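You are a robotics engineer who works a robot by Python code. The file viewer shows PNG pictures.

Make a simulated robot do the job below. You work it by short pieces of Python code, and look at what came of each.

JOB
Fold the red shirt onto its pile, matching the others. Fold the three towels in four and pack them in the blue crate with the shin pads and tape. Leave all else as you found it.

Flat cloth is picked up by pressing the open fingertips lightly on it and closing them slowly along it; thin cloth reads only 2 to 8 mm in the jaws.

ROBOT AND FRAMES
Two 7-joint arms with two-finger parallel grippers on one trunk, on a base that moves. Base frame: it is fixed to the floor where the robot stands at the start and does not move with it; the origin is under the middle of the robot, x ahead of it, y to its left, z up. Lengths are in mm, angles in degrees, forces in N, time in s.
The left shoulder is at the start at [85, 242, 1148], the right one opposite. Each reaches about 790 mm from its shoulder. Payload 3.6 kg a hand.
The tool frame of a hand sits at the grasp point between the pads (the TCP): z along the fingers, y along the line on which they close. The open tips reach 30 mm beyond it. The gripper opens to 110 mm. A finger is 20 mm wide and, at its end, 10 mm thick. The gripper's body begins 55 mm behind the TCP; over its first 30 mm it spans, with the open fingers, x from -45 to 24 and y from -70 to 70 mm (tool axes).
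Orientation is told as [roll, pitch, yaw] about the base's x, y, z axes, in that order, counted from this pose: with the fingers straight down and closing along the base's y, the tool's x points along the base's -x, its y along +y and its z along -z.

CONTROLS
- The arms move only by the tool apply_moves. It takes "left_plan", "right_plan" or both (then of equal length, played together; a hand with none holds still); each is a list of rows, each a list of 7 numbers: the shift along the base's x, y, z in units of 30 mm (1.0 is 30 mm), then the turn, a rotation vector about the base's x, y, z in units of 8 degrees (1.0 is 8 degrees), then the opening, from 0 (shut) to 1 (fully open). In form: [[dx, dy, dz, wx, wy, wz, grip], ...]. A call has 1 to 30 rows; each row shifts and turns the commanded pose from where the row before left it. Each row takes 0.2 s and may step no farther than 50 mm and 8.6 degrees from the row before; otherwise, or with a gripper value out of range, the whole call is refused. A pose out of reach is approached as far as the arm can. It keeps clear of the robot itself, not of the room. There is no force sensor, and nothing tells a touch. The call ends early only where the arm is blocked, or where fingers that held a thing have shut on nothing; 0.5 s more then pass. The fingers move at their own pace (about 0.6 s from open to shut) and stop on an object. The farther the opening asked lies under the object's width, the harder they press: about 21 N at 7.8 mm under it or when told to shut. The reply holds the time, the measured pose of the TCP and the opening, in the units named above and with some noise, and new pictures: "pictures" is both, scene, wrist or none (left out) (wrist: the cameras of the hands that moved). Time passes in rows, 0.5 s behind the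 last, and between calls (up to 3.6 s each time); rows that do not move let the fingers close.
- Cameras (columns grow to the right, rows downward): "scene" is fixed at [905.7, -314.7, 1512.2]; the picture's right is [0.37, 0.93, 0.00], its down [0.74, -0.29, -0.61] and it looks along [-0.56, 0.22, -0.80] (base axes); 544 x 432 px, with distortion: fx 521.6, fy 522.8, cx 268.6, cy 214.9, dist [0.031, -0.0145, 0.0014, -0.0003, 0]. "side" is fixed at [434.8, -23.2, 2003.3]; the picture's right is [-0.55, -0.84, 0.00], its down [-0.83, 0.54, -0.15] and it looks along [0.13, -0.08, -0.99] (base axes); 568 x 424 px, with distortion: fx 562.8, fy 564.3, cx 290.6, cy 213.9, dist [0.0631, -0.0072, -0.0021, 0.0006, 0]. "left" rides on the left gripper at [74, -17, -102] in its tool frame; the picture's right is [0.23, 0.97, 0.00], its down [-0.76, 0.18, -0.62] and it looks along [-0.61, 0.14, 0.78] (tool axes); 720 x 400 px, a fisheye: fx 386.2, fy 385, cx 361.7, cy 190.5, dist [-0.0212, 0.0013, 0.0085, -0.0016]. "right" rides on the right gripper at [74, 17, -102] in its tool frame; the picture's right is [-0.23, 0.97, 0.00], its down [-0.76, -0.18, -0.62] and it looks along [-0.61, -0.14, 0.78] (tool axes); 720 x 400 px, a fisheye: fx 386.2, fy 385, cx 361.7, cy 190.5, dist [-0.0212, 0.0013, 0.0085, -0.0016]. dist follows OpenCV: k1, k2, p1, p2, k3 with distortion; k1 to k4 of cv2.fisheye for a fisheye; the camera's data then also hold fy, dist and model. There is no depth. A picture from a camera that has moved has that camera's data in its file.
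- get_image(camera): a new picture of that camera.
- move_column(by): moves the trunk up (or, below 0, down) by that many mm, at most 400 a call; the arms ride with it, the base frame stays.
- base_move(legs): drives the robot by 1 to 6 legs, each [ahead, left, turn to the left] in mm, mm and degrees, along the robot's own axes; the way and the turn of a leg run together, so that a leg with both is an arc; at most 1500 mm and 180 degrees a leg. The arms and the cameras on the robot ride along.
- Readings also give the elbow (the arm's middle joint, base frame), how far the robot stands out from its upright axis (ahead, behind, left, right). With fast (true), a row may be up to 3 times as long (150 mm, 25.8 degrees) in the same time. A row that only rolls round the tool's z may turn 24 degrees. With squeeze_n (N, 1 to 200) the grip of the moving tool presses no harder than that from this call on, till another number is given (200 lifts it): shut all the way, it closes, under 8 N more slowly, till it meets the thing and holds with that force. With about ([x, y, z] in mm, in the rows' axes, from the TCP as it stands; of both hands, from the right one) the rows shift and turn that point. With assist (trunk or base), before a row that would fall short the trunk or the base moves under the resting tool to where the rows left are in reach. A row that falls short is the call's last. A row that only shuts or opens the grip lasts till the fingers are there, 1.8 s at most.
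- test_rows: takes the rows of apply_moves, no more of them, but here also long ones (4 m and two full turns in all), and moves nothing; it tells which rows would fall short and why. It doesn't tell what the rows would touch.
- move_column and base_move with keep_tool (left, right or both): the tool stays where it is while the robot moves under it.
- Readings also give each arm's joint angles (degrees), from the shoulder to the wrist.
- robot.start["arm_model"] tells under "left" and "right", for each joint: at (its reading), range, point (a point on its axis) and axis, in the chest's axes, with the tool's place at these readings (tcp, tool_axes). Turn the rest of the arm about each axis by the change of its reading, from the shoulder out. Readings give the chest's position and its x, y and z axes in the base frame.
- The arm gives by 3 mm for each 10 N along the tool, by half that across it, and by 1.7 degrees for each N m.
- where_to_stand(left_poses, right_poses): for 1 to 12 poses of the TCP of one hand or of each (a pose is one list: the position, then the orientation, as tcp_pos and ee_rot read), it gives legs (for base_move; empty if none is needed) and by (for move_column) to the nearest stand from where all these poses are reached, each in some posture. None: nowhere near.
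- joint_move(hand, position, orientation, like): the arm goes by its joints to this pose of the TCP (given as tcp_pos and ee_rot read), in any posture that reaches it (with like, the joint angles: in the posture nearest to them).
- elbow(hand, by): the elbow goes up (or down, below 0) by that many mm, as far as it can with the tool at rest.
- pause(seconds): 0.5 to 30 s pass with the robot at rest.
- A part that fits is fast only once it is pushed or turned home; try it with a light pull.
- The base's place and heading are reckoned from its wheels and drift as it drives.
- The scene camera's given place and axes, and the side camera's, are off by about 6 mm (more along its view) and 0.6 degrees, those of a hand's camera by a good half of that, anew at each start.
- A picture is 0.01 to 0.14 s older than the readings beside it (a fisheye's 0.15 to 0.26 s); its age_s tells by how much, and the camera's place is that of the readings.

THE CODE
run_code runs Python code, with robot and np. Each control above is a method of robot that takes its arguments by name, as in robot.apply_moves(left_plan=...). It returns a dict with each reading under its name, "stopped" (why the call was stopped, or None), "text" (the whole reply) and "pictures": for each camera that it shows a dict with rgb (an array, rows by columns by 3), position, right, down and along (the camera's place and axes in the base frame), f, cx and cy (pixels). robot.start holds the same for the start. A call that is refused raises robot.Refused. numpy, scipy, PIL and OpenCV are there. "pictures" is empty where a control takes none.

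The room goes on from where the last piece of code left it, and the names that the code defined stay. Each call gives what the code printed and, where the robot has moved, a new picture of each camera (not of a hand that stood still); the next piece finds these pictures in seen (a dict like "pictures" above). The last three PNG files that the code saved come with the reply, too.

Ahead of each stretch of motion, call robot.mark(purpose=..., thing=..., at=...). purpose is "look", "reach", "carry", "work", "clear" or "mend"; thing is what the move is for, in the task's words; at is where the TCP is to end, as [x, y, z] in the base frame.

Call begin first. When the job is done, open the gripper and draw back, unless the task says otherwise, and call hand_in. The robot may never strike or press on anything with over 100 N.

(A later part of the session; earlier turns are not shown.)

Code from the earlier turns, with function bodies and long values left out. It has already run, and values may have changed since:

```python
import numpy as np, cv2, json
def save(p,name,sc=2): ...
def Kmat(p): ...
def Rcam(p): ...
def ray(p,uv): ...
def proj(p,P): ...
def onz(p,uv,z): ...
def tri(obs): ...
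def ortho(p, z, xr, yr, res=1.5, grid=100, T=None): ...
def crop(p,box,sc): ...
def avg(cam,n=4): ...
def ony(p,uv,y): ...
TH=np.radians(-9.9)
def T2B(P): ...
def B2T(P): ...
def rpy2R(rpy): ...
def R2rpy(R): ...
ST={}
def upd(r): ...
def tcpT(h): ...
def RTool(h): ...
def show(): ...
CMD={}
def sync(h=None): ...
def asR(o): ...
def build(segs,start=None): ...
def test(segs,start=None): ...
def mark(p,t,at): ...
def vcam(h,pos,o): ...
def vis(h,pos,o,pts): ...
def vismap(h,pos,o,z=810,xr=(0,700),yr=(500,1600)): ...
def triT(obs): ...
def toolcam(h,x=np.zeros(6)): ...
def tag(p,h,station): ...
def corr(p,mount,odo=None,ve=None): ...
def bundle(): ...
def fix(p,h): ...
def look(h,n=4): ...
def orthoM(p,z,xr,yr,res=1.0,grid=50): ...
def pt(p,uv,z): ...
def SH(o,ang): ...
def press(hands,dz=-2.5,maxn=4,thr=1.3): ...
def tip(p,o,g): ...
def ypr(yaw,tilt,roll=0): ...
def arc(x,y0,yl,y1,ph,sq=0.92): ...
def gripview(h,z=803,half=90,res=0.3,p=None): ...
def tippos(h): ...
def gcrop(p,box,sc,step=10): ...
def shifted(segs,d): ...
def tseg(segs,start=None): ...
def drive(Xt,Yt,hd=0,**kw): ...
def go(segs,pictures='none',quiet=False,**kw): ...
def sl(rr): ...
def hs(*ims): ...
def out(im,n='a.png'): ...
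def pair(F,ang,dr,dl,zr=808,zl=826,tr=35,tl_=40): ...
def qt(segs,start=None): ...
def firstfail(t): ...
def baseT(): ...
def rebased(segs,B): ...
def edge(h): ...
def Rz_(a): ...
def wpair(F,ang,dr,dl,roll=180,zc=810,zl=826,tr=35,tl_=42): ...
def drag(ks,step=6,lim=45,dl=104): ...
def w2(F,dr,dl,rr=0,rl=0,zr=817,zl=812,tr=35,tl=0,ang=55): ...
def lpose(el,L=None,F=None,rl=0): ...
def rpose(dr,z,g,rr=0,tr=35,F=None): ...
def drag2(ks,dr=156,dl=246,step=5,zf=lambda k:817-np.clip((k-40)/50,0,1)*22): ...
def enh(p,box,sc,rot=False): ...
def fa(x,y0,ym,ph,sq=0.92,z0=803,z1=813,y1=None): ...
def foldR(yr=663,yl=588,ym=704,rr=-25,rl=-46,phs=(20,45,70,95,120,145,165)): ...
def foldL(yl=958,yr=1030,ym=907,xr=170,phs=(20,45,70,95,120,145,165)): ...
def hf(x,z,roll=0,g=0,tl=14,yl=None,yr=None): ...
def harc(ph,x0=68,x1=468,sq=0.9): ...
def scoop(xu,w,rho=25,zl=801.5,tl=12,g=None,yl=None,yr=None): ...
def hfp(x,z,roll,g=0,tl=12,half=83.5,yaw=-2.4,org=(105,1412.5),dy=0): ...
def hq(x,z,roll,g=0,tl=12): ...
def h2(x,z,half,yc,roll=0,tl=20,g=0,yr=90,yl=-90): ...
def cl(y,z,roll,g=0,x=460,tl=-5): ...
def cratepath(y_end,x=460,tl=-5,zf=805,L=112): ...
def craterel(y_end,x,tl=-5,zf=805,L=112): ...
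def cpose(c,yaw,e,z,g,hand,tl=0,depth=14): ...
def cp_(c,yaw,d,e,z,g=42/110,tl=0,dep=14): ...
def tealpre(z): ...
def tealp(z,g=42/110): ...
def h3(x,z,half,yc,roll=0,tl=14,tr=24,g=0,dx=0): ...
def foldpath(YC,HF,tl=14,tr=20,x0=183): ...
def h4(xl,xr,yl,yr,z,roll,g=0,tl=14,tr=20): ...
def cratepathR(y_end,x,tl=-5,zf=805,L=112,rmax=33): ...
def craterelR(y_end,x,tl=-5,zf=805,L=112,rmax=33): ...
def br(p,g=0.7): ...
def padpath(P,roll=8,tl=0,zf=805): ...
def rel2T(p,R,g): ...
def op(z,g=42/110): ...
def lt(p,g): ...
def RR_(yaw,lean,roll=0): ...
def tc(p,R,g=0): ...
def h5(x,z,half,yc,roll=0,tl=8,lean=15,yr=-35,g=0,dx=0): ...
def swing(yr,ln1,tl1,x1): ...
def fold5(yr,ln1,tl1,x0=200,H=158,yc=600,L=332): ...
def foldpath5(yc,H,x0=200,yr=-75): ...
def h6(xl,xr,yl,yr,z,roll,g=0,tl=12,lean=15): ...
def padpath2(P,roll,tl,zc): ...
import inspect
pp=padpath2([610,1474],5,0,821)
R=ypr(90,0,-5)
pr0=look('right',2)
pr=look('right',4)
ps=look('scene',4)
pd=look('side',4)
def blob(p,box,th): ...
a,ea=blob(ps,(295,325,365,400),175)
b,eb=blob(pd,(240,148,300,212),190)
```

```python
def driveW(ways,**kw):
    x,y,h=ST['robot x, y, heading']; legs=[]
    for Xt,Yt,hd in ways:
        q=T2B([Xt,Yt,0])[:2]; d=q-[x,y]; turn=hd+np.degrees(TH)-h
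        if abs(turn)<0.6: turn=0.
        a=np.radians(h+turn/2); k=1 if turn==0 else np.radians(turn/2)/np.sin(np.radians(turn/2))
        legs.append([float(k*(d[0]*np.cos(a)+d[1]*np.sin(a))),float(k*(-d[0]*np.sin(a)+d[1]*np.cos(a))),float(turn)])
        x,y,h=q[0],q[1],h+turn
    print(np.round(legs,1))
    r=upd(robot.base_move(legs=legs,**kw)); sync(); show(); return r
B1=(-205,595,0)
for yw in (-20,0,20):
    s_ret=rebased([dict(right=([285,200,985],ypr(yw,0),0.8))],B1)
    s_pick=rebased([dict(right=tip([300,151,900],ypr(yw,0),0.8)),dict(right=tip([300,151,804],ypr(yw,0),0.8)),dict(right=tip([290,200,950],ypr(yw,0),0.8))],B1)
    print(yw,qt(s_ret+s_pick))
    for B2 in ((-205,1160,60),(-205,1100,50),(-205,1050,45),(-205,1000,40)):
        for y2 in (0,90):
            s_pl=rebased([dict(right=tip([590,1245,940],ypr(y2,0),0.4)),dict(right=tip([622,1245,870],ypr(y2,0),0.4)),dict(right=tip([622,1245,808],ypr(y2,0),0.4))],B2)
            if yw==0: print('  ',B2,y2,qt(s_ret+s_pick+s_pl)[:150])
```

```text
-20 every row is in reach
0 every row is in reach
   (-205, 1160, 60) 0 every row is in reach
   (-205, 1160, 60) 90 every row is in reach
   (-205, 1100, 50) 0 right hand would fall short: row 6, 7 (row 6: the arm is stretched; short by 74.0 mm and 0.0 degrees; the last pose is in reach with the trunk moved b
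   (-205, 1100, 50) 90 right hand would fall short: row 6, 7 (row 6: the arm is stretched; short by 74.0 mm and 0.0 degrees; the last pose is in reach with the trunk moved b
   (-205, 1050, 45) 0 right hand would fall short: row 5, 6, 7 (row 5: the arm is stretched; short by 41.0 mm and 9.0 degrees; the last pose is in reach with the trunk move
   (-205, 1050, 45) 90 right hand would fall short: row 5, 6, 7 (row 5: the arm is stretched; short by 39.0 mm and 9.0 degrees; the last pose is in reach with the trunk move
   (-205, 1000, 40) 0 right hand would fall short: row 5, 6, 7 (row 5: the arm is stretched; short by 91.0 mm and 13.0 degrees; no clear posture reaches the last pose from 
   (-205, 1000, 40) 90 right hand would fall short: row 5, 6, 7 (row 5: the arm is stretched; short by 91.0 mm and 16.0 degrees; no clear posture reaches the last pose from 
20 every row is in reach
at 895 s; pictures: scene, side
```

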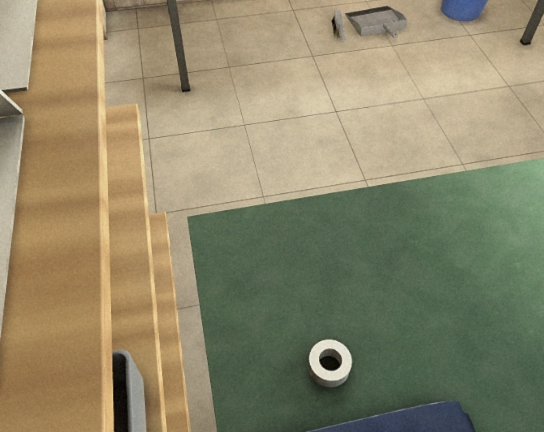

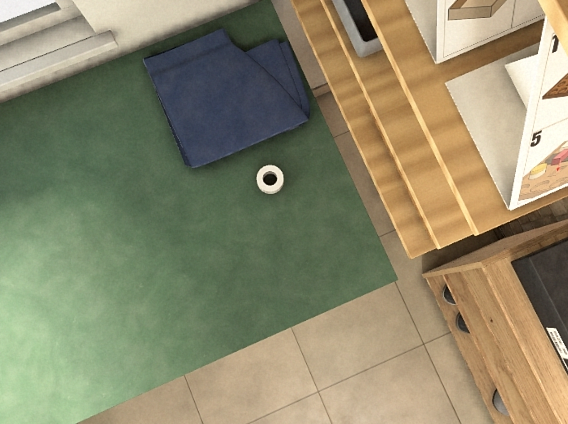

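```python
mark('reach','tape',[300,151,834])
go([dict(right=rel2T([495,-390,985],ypr(0,0),0.82),step=42)])
print(ST['stands out'])
assert ST['stands out'][3]<600
driveW([(-225,1130,0),(-205,600,0)])
print(ST['stands out'])
pr=look('right',4)
out(cv2.resize(br(pr)['rgb'],None,fx=1.7,fy=1.7),'a.png')
```

```text
t 896.5 stopped None baseT [-207.9 1237.3] 69.3 chest [390.7, 1071.2, 1154.1]
left T [-207.8 1698.5 1019.6] rpyT [ -0.    0.3 -60.5] w 66.5 q [111.7, 43.5, -92.0, 118.1, 136.0, -111.5, -18.7] elbT [-497. 1696. 1199.]
right T [ 331.3 1561.4  984.7] rpyT [-0.3 -0.1 69.3] w 90.2 q [78.7, 63.0, -57.0, 98.8, 130.6, -132.5, 80.3] elbT [ 355. 1281. 1106.]
 err right [-0.6 -1.1 -0.3] [-0.  -0.3 -0. ]
[550.0, 310.0, 500.0, 580.0]
[[ -79.8  -83.5  -69.3]
 [  20.  -530.     0. ]]
t 903.2 stopped None baseT [-197.4  587.5] -0.2 chest [317.2, 365.0, 1154.3]
left T [ 232.3  754.3 1019.5] rpyT [   0.     0.3 -129.7] w 66.5 q [111.6, 43.5, -92.0, 118.1, 136.0, -111.5, -18.7] elbT [ 127. 1024. 1199.]
right T [296.2 201.  984.7] rpyT [0.  0.  0.1] w 90.2 q [78.6, 63.0, -56.9, 98.4, 130.7, -132.4, 80.0] elbT [  42.   80. 1106.]
[550.0, 280.0, 500.0, 580.0]
at 903 s; pictures: scene, right, left, side, a.png
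```

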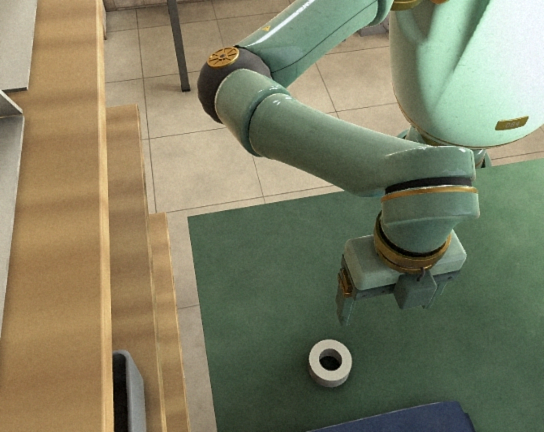

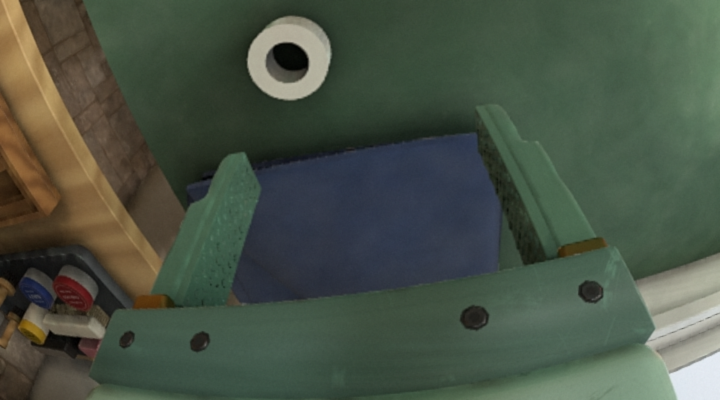

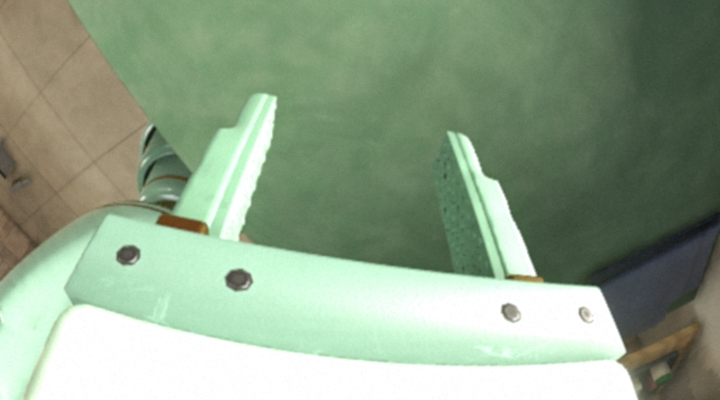

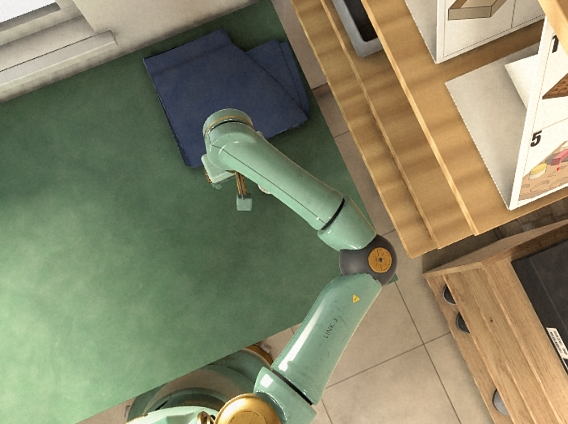

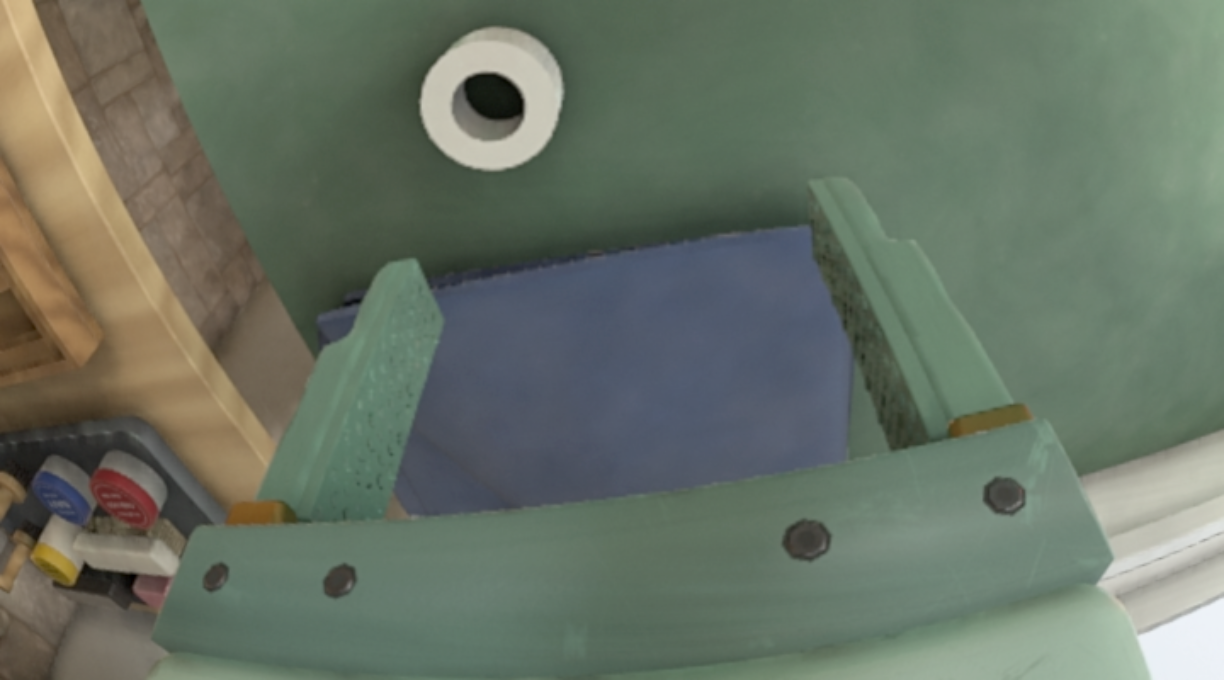

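```python
c=pt(pr,(488.5/1.7,105.5/1.7),825); print(c)
out(orthoM(br(pr),825,(240,360),(90,210),0.2,10),'a.png')
```

```text
[293.15634674 148.12341482 825.        ]
at 903 s; pictures: a.png
```

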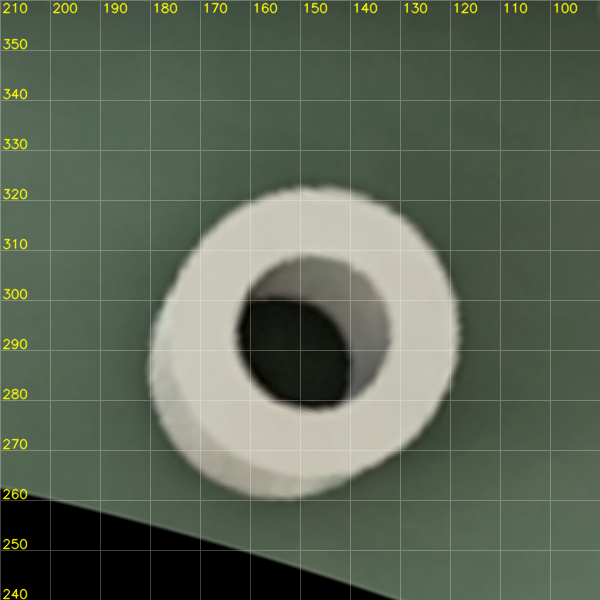

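```python
R=ypr(0,0)
sg=[dict(right=tip([294,149,870],R,0.82),step=35),dict(right=tip([293.5,147.5,825],R,0.82),step=22),dict(right=tip([293.5,147.5,806],R,0.82),step=10)]
t=qt(sg); assert 'every row' in t,t
go(sg)
go([dict(right=(None,None,0.42),n=1)])
pr=look('right',3)
out(cv2.resize(br(pr)['rgb'],None,fx=1.4,fy=1.4),'a.png')
```

```text
t 905.2 stopped None baseT [-197.5  587.7] -0.2 chest [317.4, 365.5, 1154.3]
left T [ 232.4  754.8 1019.4] rpyT [   0.     0.3 -129.7] w 66.5 q [111.7, 43.5, -92.0, 118.1, 136.0, -111.5, -18.7] elbT [ 127. 1024. 1199.]
right T [293.3 147.7 835.4] rpyT [-0.2  0.   0.2] w 90.2 q [55.3, 62.7, -50.8, 88.3, 104.5, -105.8, 52.4] elbT [  12.   80. 1049.]
 err right [-0.2  0.2 -0.6] [-0.2 -0.   0.2]
t 906.0 stopped None baseT [-197.5  587.7] -0.2 chest [317.3, 365.5, 1154.3]
left T [ 232.3  754.8 1019.5] rpyT [   0.     0.3 -129.7] w 66.5 q [111.7, 43.5, -92.0, 118.1, 136.0, -111.5, -18.7] elbT [ 127. 1024. 1199.]
right T [293.4 147.8 836.2] rpyT [-0.2  0.1  0.2] w 56.4 q [55.4, 62.8, -50.8, 88.4, 104.6, -106.0, 52.5] elbT [  12.   80. 1049.]
 err right [-0.1  0.3  0.2] [-0.2  0.1  0.2]
at 906 s; pictures: scene, right, side, a.png
```

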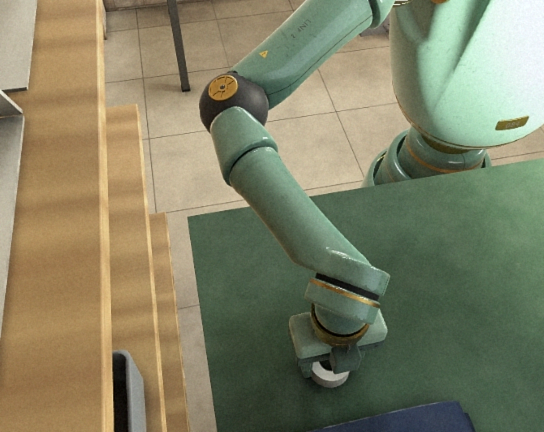

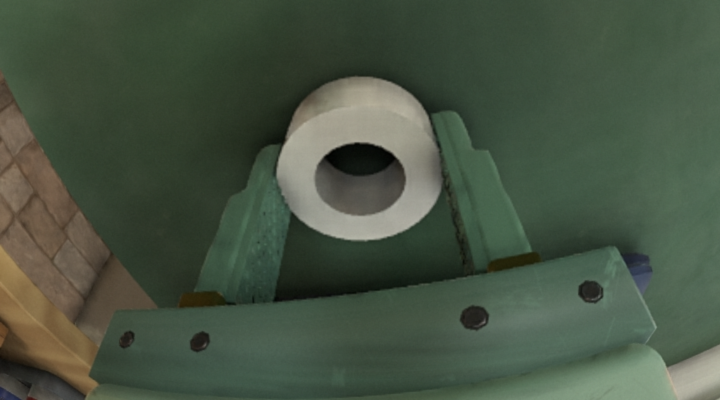

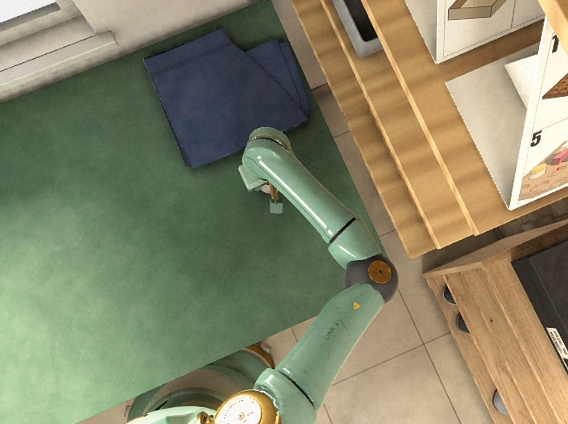

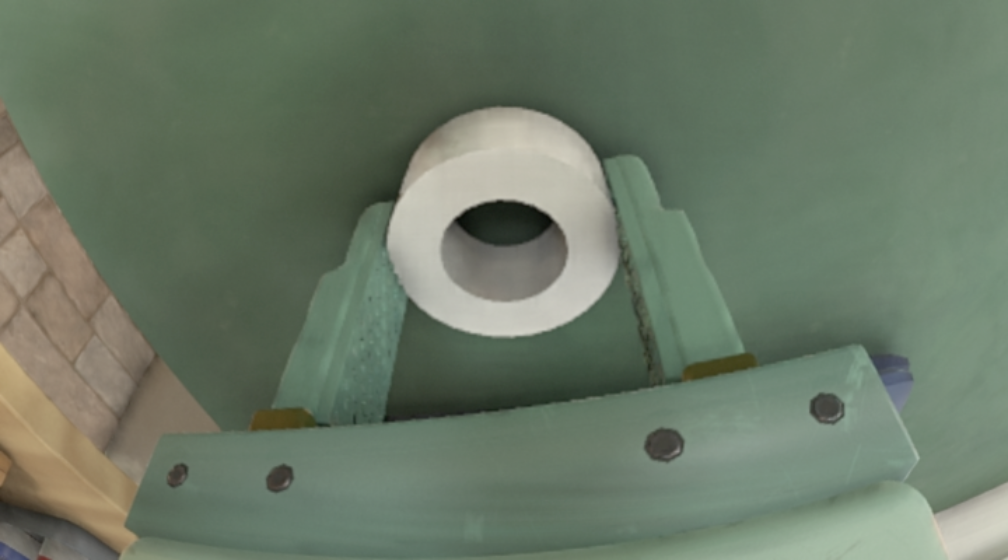

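```python
lift=[dict(right=tip([293.5,150,850],ypr(0,0),0.42),step=22),dict(right=tip([292,170,955],ypr(0,0),0.42),step=38)]
def tapepath(P,yw,zc=811):
    R=ypr(yw,0)
    return [dict(right=tip([P[0]-35,P[1]+5,945],R,0.42),step=42),dict(right=tip([P[0]-6,P[1],895],R,0.42),step=26),dict(right=tip([P[0],P[1],850],R,0.42),step=22),dict(right=tip([*P,zc],R,0.42),step=12)]
for B2 in ((-205,1175,62),(-220,1160,62),(-220,1190,62),(-205,1200,65),(-220,1185,65),(-220,1215,65)):
    print(B2,[ 'ok' if 'every row' in qt(lift+rebased(tapepath([622,1255],y2),B2)) else 'no' for y2 in (0,20,45,90)])
```

```text
(-205, 1175, 62) ['ok', 'ok', 'ok', 'ok']
(-220, 1160, 62) ['no', 'no', 'no', 'no']
(-220, 1190, 62) ['no', 'no', 'no', 'no']
(-205, 1200, 65) ['ok', 'ok', 'ok', 'ok']
(-220, 1185, 65) ['no', 'no', 'no', 'no']
(-220, 1215, 65) ['ok', 'ok', 'ok', 'ok']
at 906 s; pictures: scene, side
```

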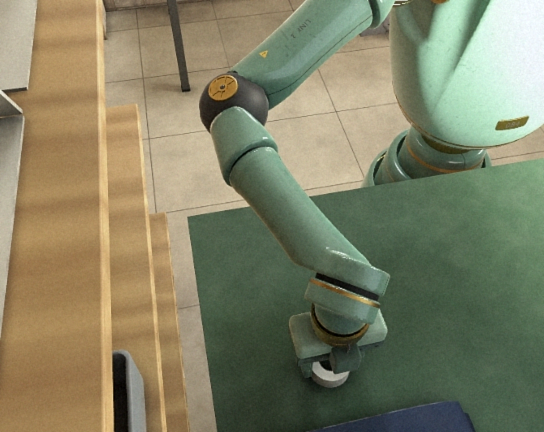

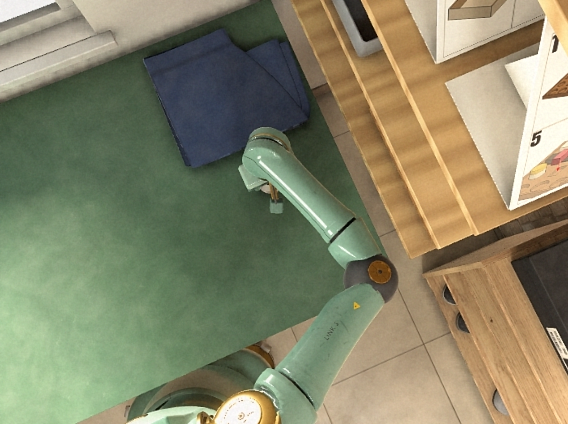

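```python
for B2 in ((-205,1235,70),(-220,1235,70),(-220,1215,70),(-220,1255,70)):
    print(B2,[ 'ok' if 'every row' in qt(lift+rebased(tapepath([622,1255],y2),B2)) else 'no' for y2 in (0,20,45,90)])
mark('carry','tape',[622,1255,841])
go(lift)
driveW([(-222,1125,0),(-204,1235,70)])
CMD['right']=(tcpT('right'),RTool('right'),0.42)
pr=look('right',4)
out(cv2.resize(br(pr,0.6)['rgb'],None,fx=1.7,fy=1.7),'a.png')
```

```text
(-205, 1235, 70) ['ok', 'ok', 'ok', 'ok']
(-220, 1235, 70) ['ok', 'ok', 'ok', 'ok']
(-220, 1215, 70) ['ok', 'ok', 'ok', 'ok']
(-220, 1255, 70) ['ok', 'ok', 'ok', 'ok']
t 907.7 stopped None baseT [-197.5  587.7] -0.2 chest [317.2, 365.4, 1154.3]
left T [ 232.3  754.7 1019.4] rpyT [   0.     0.3 -129.7] w 66.5 q [111.6, 43.5, -92.0, 118.1, 136.0, -111.5, -18.7] elbT [ 127. 1024. 1199.]
right T [291.6 170.1 985.5] rpyT [-0.1  0.1  0.1] w 56.4 q [77.6, 66.1, -55.6, 96.3, 130.3, -131.6, 74.3] elbT [  27.   72. 1109.]
 err right [-0.4  0.1  0.5] [-0.1  0.1  0.1]
[[-26.4 537.2   0. ]
 [ 82.8  85.1  70.2]]
t 914.1 stopped None baseT [-198.8 1248.7] 68.5 chest [400.3, 1081.7, 1154.3]
left T [-197.8 1710.7 1019.5] rpyT [  0.    0.3 -60.8] w 66.5 q [111.6, 43.5, -92.0, 118.1, 136.0, -111.5, -18.8] elbT [-487. 1710. 1199.]
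right T [ 368.9 1555.3  985.1] rpyT [ 0.   0.1 69. ] w 56.4 q [77.5, 66.1, -55.6, 96.2, 130.2, -131.5, 74.2] elbT [ 365. 1274. 1109.]
at 914 s; pictures: scene, right, left, side, a.png
```

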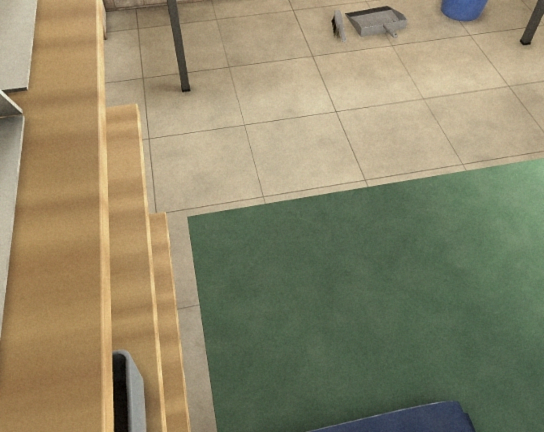

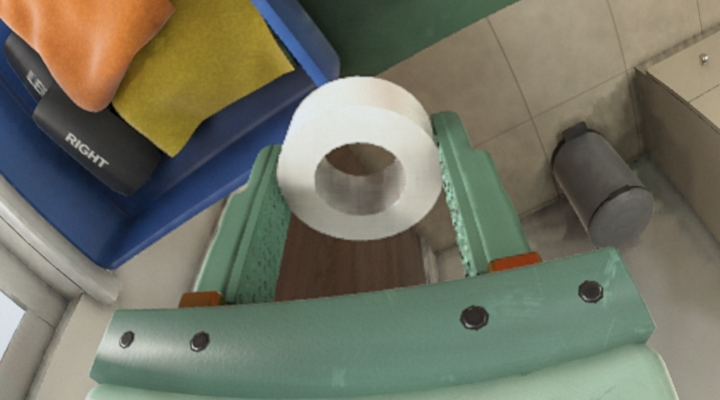

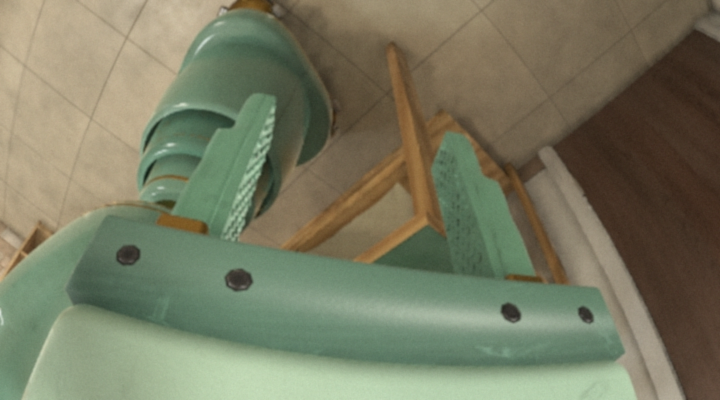

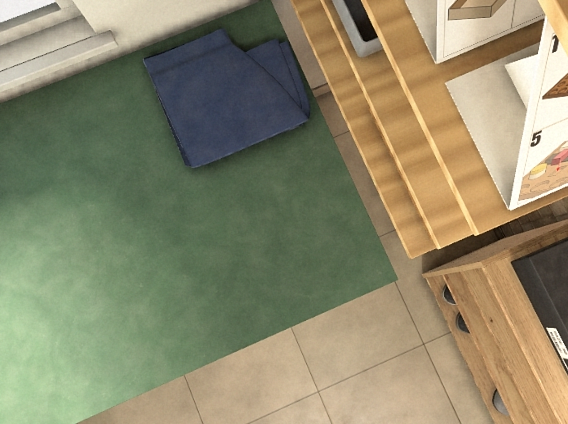

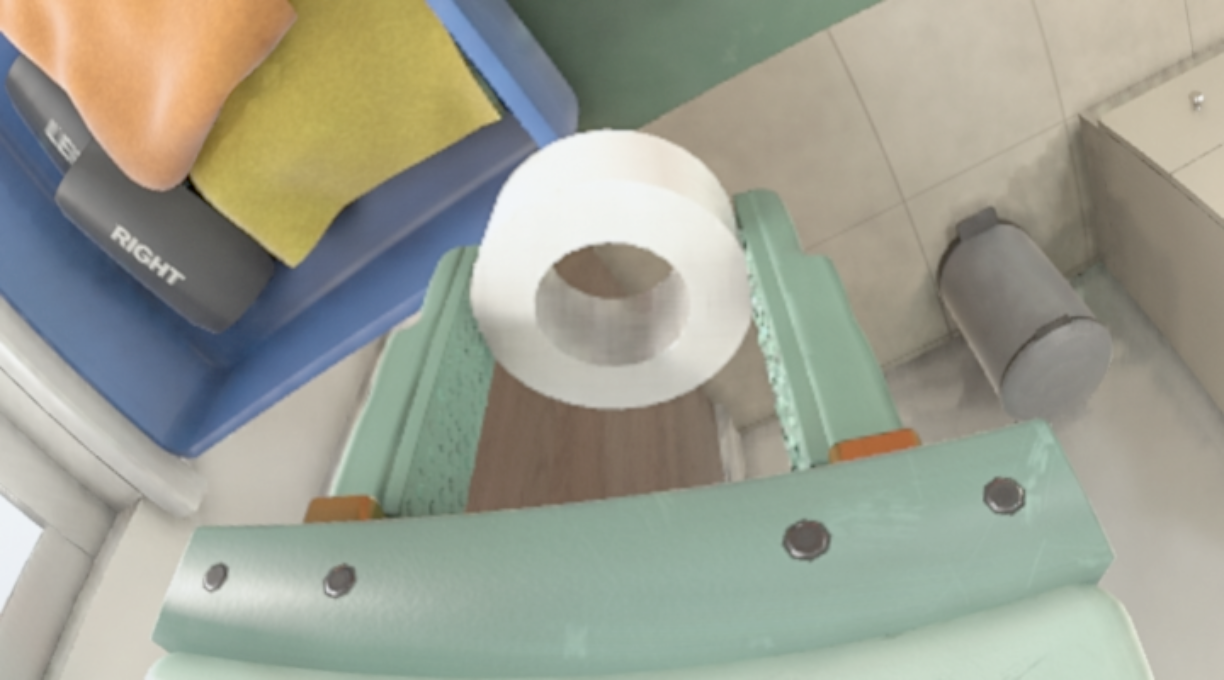

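```python
def tapepath(P,yw,tl=4,zc=812):
    R=ypr(yw,tl)
    return [dict(right=tip([P[0]-40,P[1]+5,945],R,0.42),step=42),dict(right=tip([P[0]-8,P[1],895],R,0.42),step=26),dict(right=tip([P[0],P[1],850],R,0.42),step=22),dict(right=tip([*P,zc],R,0.42),step=12)]
tp=tapepath([622,1262],0)
t=qt(tp); assert 'every row' in t,t
go(tp[:1])
pr=look('right',4)
out(cv2.resize(br(pr,0.6)['rgb'],None,fx=1.7,fy=1.7),'a.png')
o1=orthoM(br(pr,0.6),806,(480,720),(1130,1450),0.5,25); o2=orthoM(br(pr,0.6),879,(480,720),(1130,1450),0.5,25)
out(np.hstack([o1,o2]),'b.png')
```

```text
t 917.0 stopped None baseT [-198.8 1248.7] 68.4 chest [400.2, 1082.2, 1153.5]
left T [-197.6 1710.8 1019.4] rpyT [  0.    0.3 -60.9] w 66.5 q [111.8, 43.5, -92.0, 118.1, 136.2, -111.6, -18.7] elbT [-487. 1711. 1198.]
right T [ 582.3 1267.8  974.8] rpyT [-0.  -3.9  0.1] w 56.4 q [64.4, 103.2, -62.9, 74.3, 126.9, -97.8, 71.3] elbT [ 334. 1100. 1188.]
 err right [-0.3  0.8 -0.3] [-0.   0.1  0.1]
at 917 s; pictures: scene, right, side, a.png, b.png
```

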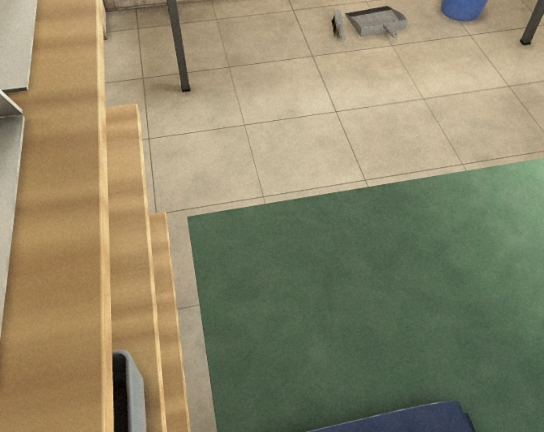

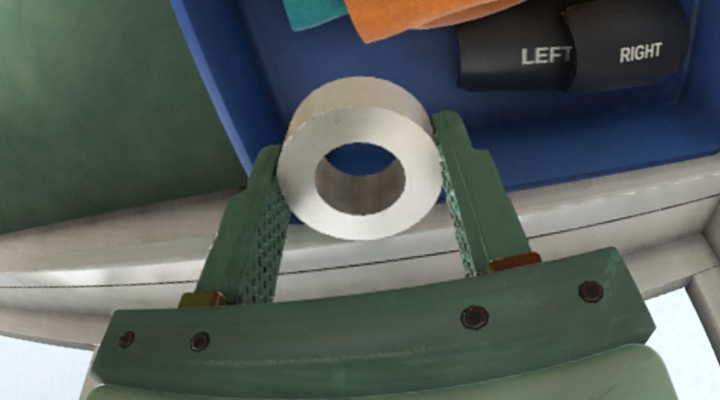

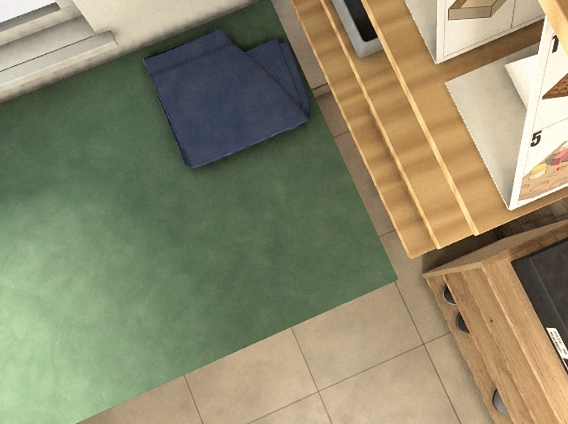

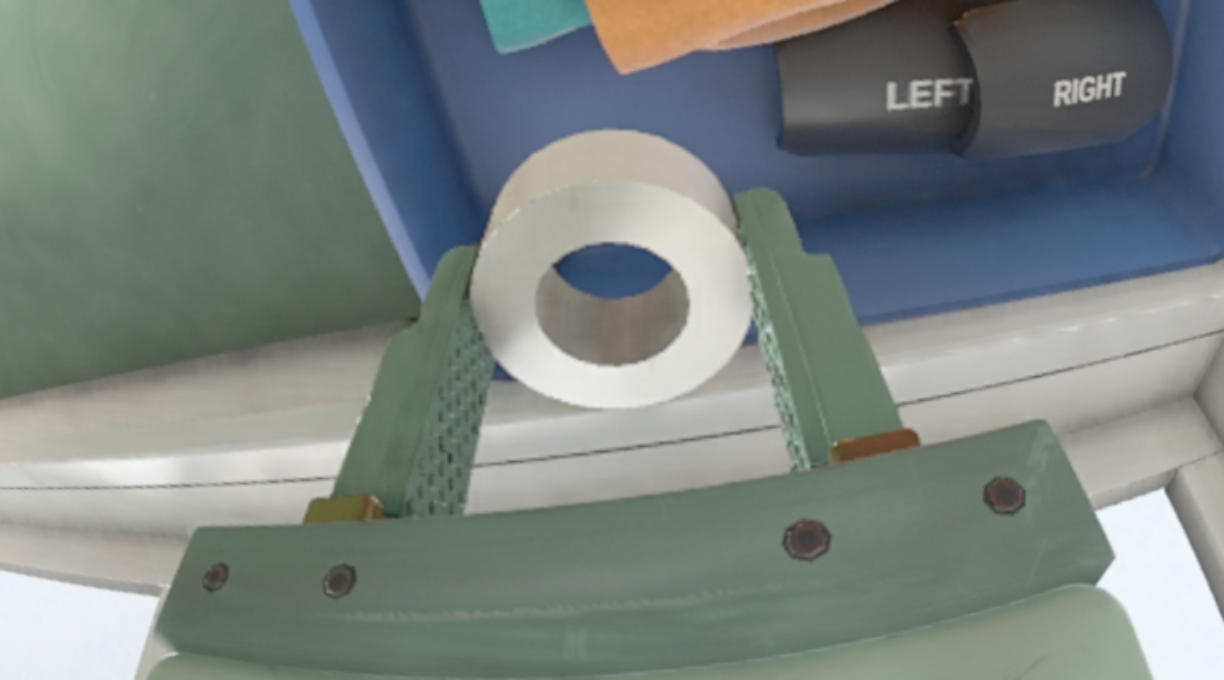

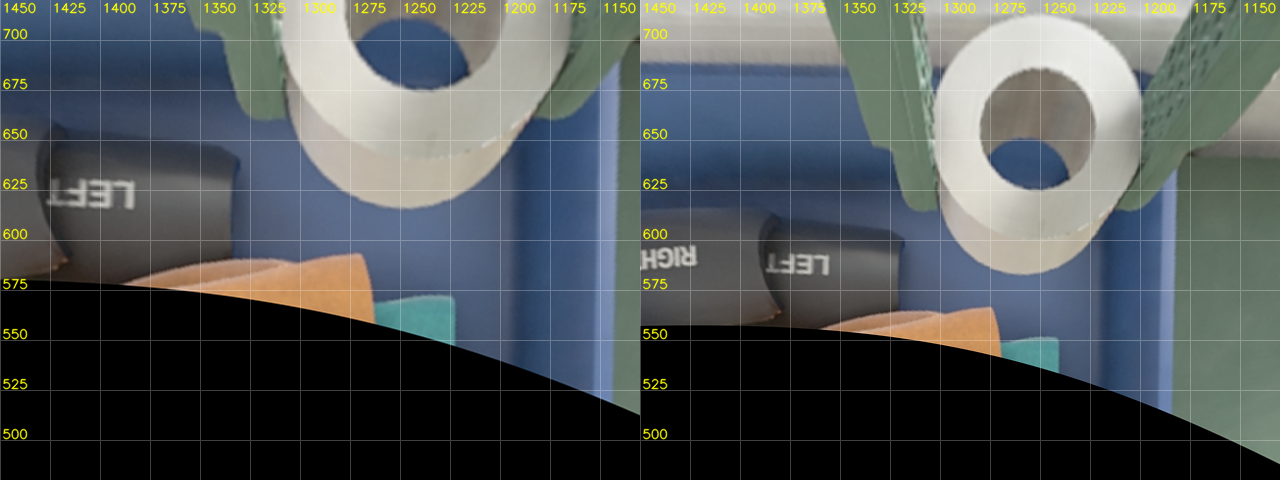

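```python
tp=tapepath([624,1264],0,4,812)
tp[1]=dict(right=tip([618,1264,895],ypr(0,4),0.42),step=26)
t=qt(tp[1:]); assert 'every row' in t,t
go(tp[1:])
print(edge('right'))
pr=look('right',3)
out(cv2.resize(br(pr,0.55)['rgb'],None,fx=1.7,fy=1.7),'a.png')
```

```text
t 919.3 stopped None baseT [-198.8 1248.7] 68.4 chest [400.2, 1082.3, 1153.5]
left T [-197.6 1710.9 1019.4] rpyT [  0.    0.3 -60.9] w 66.5 q [111.8, 43.5, -92.0, 118.1, 136.2, -111.6, -18.7] elbT [-487. 1711. 1198.]
right T [ 624.4 1265.1  842.9] rpyT [ 0.  -3.8  0.2] w 56.4 q [56.0, 87.6, -71.7, 50.5, 125.9, -77.6, 50.8] elbT [ 359. 1160. 1128.]
 err right [-0.2  1.1  0.8] [-0.   0.2  0.2]
[ 623.86732144 1265.08734906  812.79905122]
at 919 s; pictures: scene, right, side, a.png
```

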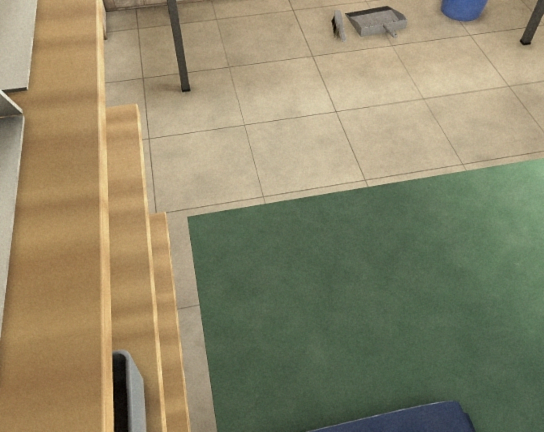

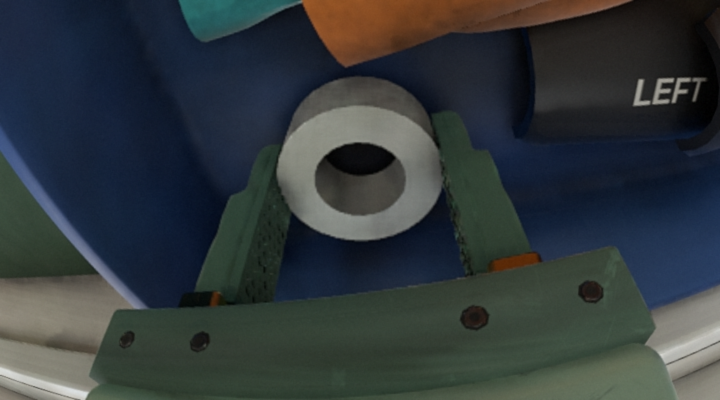

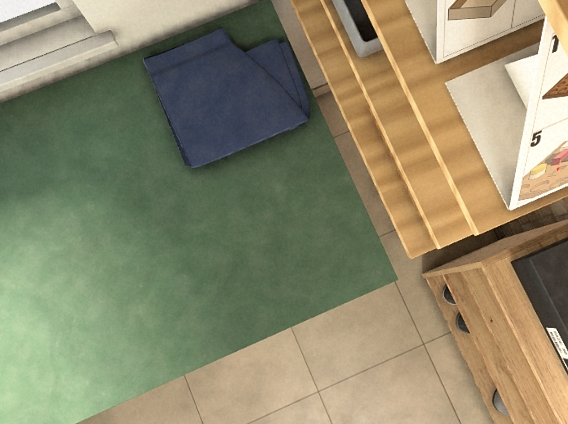

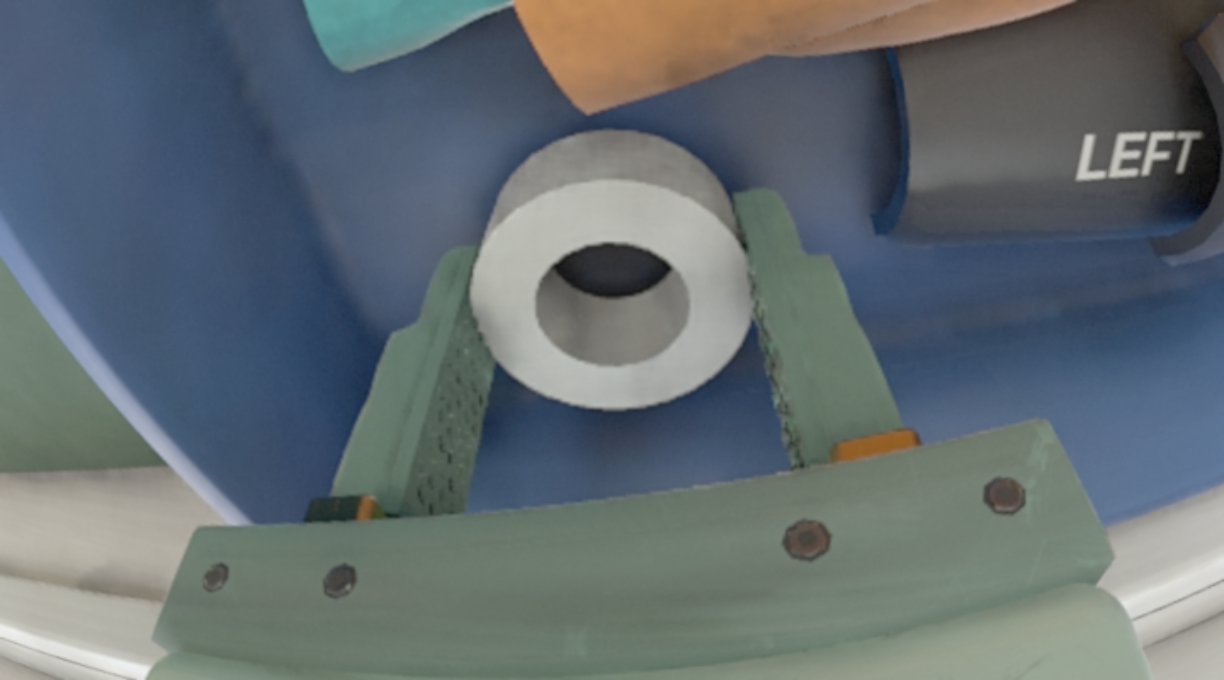

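```python
R=ypr(0,4)
sg=[dict(right=tip([622,1264,860],R,0.68),step=22),dict(right=tip([600,1268,935],R,0.68),step=35),dict(right=([385,1385,1050],ypr(10,0),0.9),step=42)]
t=qt(sg); print(t); assert 'every row' in t
mark('clear','tape',[385,1385,1050])
go([dict(right=(None,None,0.68),n=1)],quiet=True)
go(sg)
pr=look('right',5)
out(cv2.resize(br(pr,0.65)['rgb'],None,fx=1.9,fy=1.9),'a.png')
out(orthoM(br(pr,0.65),840,(340,720),(1130,1620),0.5,50),'b.png')
```

```text
every row is in reach
t 923.0 stopped None baseT [-198.8 1248.7] 68.4 chest [400.1, 1082.0, 1153.6]
left T [-197.6 1710.7 1019.6] rpyT [  0.    0.3 -60.9] w 66.5 q [111.9, 43.5, -92.0, 118.1, 136.2, -111.6, -18.7] elbT [-487. 1711. 1199.]
right T [ 384.3 1386.2 1049.4] rpyT [-0.2 -0.4 10.1] w 99.4 q [58.7, 103.7, -38.3, 115.9, 142.2, -117.9, 115.4] elbT [ 333. 1103. 1205.]
 err right [-0.7  1.2 -0.6] [-0.1 -0.4  0.1]
at 923 s; pictures: scene, right, side, a.png, b.png
```

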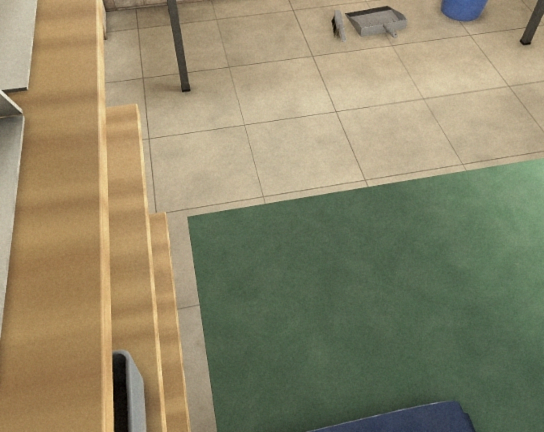

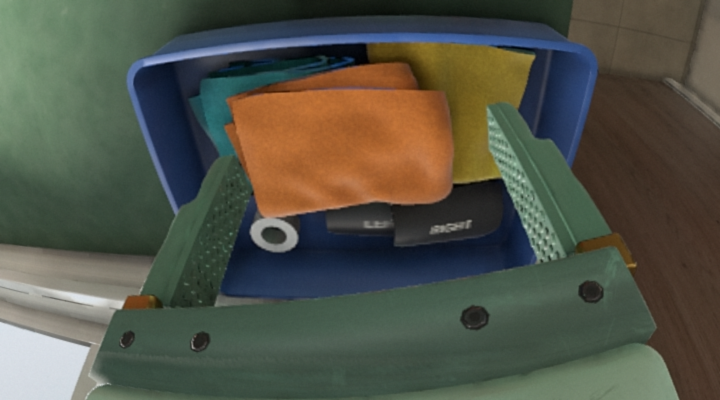

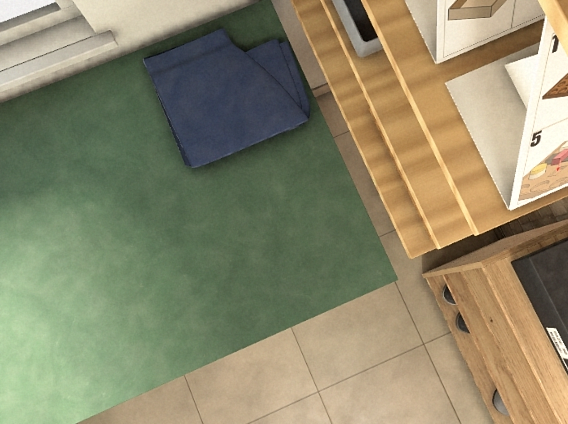

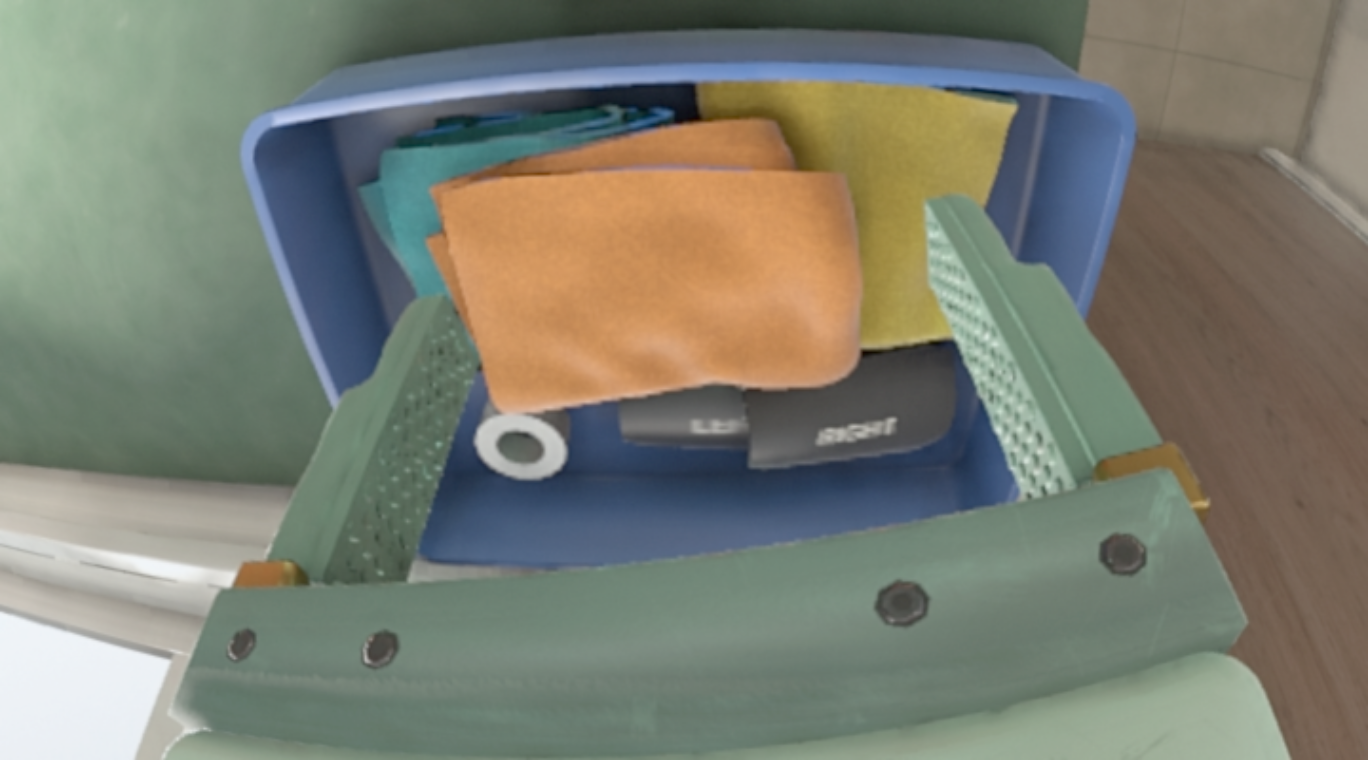

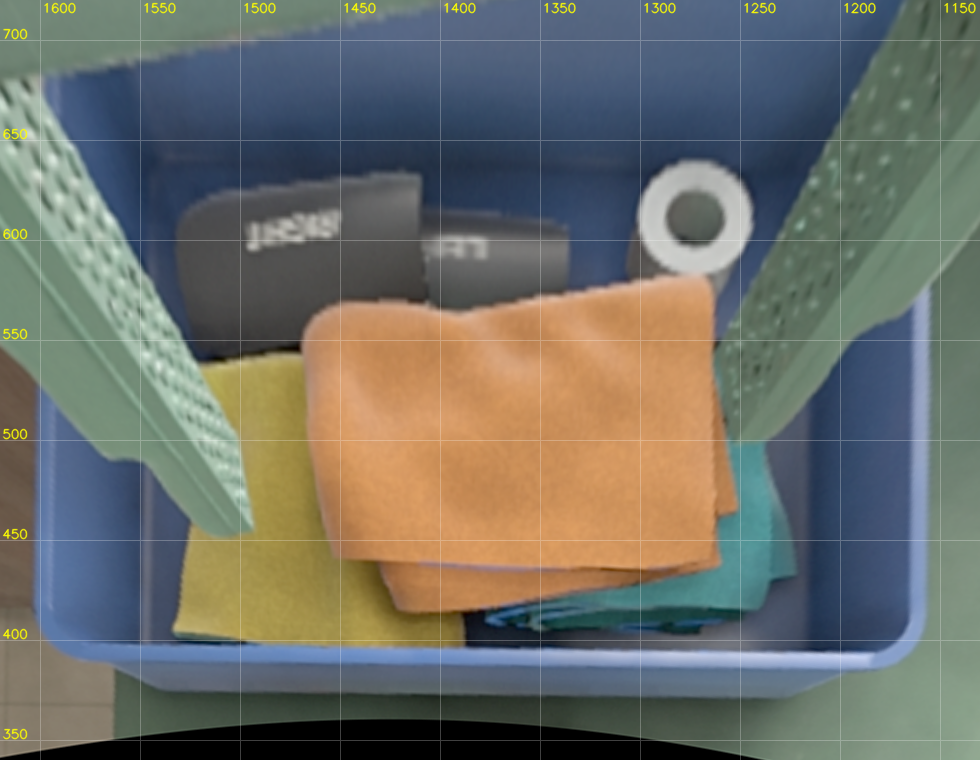

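```python
cands=[([265,1440,1100],ypr(40,-33)),([280,1450,1100],ypr(30,-30)),([290,1420,1100],ypr(15,-35)),([300,1460,1090],ypr(40,-38)),([310,1420,1080],ypr(10,-42))]
for p,R in cands: print(p,qt([dict(right=(p,R,0.9))])[:160])
```

```text
[265, 1440, 1100] right hand would fall short: row 1 (row 1: joint 5 at its end (1 is at the shoulder); short by 72.0 mm and 23.0 degrees; another posture of the arm reaches the 
[280, 1450, 1100] right hand would fall short: row 1 (row 1: joint 5 at its end (1 is at the shoulder); short by 62.0 mm and 16.0 degrees; another posture of the arm reaches the 
[290, 1420, 1100] right hand would fall short: row 1 (row 1: joint 5 at its end (1 is at the shoulder); short by 57.0 mm and 18.0 degrees; another posture of the arm reaches the 
[300, 1460, 1090] right hand would fall short: row 1 (row 1: joint 5 at its end (1 is at the shoulder); short by 66.0 mm and 26.0 degrees; another posture of the arm reaches the 
[310, 1420, 1080] right hand would fall short: row 1 (row 1: joint 5 at its end (1 is at the shoulder); short by 48.0 mm and 23.0 degrees; another posture of the arm reaches the
at 923 s; pictures: scene, side
```

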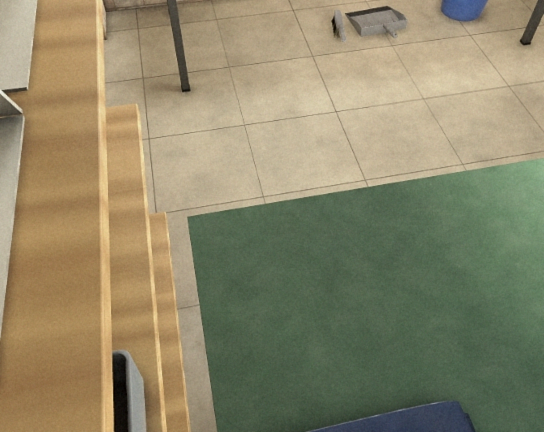

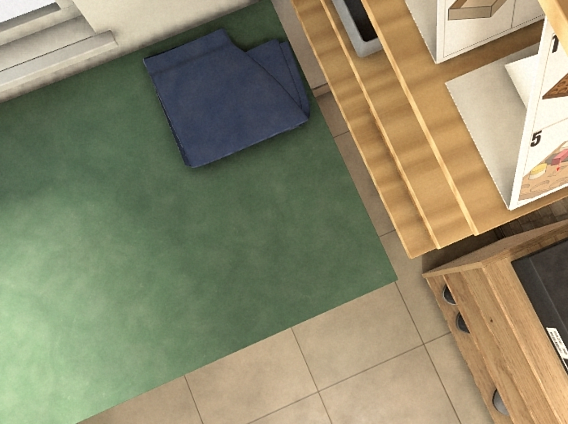

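```python
for p in ([300,1290,1040],[320,1290,1050],[340,1280,1060],[280,1300,1030],[350,1330,1060]):
    print(p,[(y,tl,'ok' if 'every row' in qt([dict(right=(p,ypr(y,tl),0.9))]) else 'no') for y,tl in ((90,0),(115,0),(135,0),(115,-8))])
```

```text
[300, 1290, 1040] [(90, 0, 'ok'), (115, 0, 'ok'), (135, 0, 'ok'), (115, -8, 'ok')]
[320, 1290, 1050] [(90, 0, 'ok'), (115, 0, 'ok'), (135, 0, 'ok'), (115, -8, 'ok')]
[340, 1280, 1060] [(90, 0, 'ok'), (115, 0, 'ok'), (135, 0, 'ok'), (115, -8, 'ok')]
[280, 1300, 1030] [(90, 0, 'ok'), (115, 0, 'ok'), (135, 0, 'ok'), (115, -8, 'no')]
[350, 1330, 1060] [(90, 0, 'ok'), (115, 0, 'ok'), (135, 0, 'ok'), (115, -8, 'ok')]
at 923 s; pictures: scene, side
```

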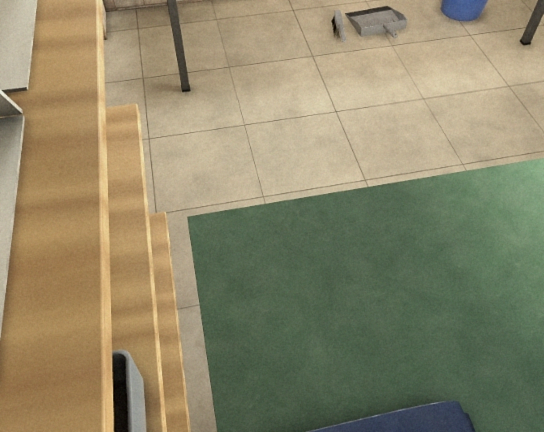

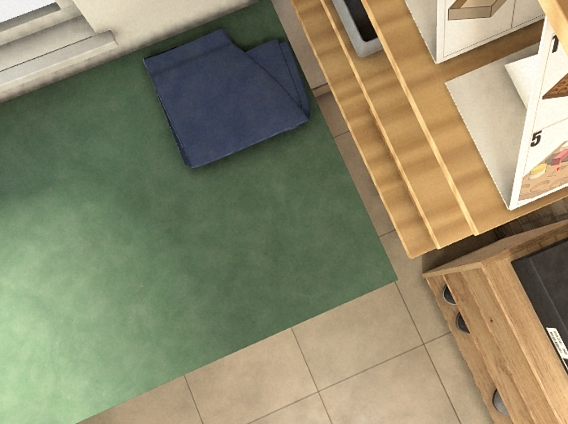

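```python
sg=[dict(right=([295,1290,1050],ypr(115,0),1.0),step=42)]
t=qt(sg); assert 'every row' in t,t
mark('look','red shirt on its pile',[295,1290,1050])
go(sg)
pr=look('right',5)
out(cv2.resize(br(pr,0.7)['rgb'],None,fx=1.9,fy=1.9),'a.png')
out(orthoM(br(pr,0.7),875,(0,420),(1200,1600),0.5,50),'b.png')
```

```text
t 926.0 stopped None baseT [-198.8 1248.7] 68.4 chest [400.2, 1082.2, 1153.5]
left T [-197.6 1710.9 1019.5] rpyT [  0.    0.3 -60.9] w 66.5 q [111.8, 43.5, -92.0, 118.1, 136.2, -111.6, -18.7] elbT [-487. 1711. 1198.]
right T [ 293.5 1291.5 1049.3] rpyT [-1.000e-01 -1.000e-01  1.153e+02] w 109.9 q [93.5, 121.8, -63.4, 140.6, 151.9, -124.3, 18.3] elbT [ 265. 1009. 1180.]
 err right [-1.5  1.5 -0.7] [ 0.1 -0.   0.3]
at 926 s; pictures: scene, right, side, a.png, b.png
```

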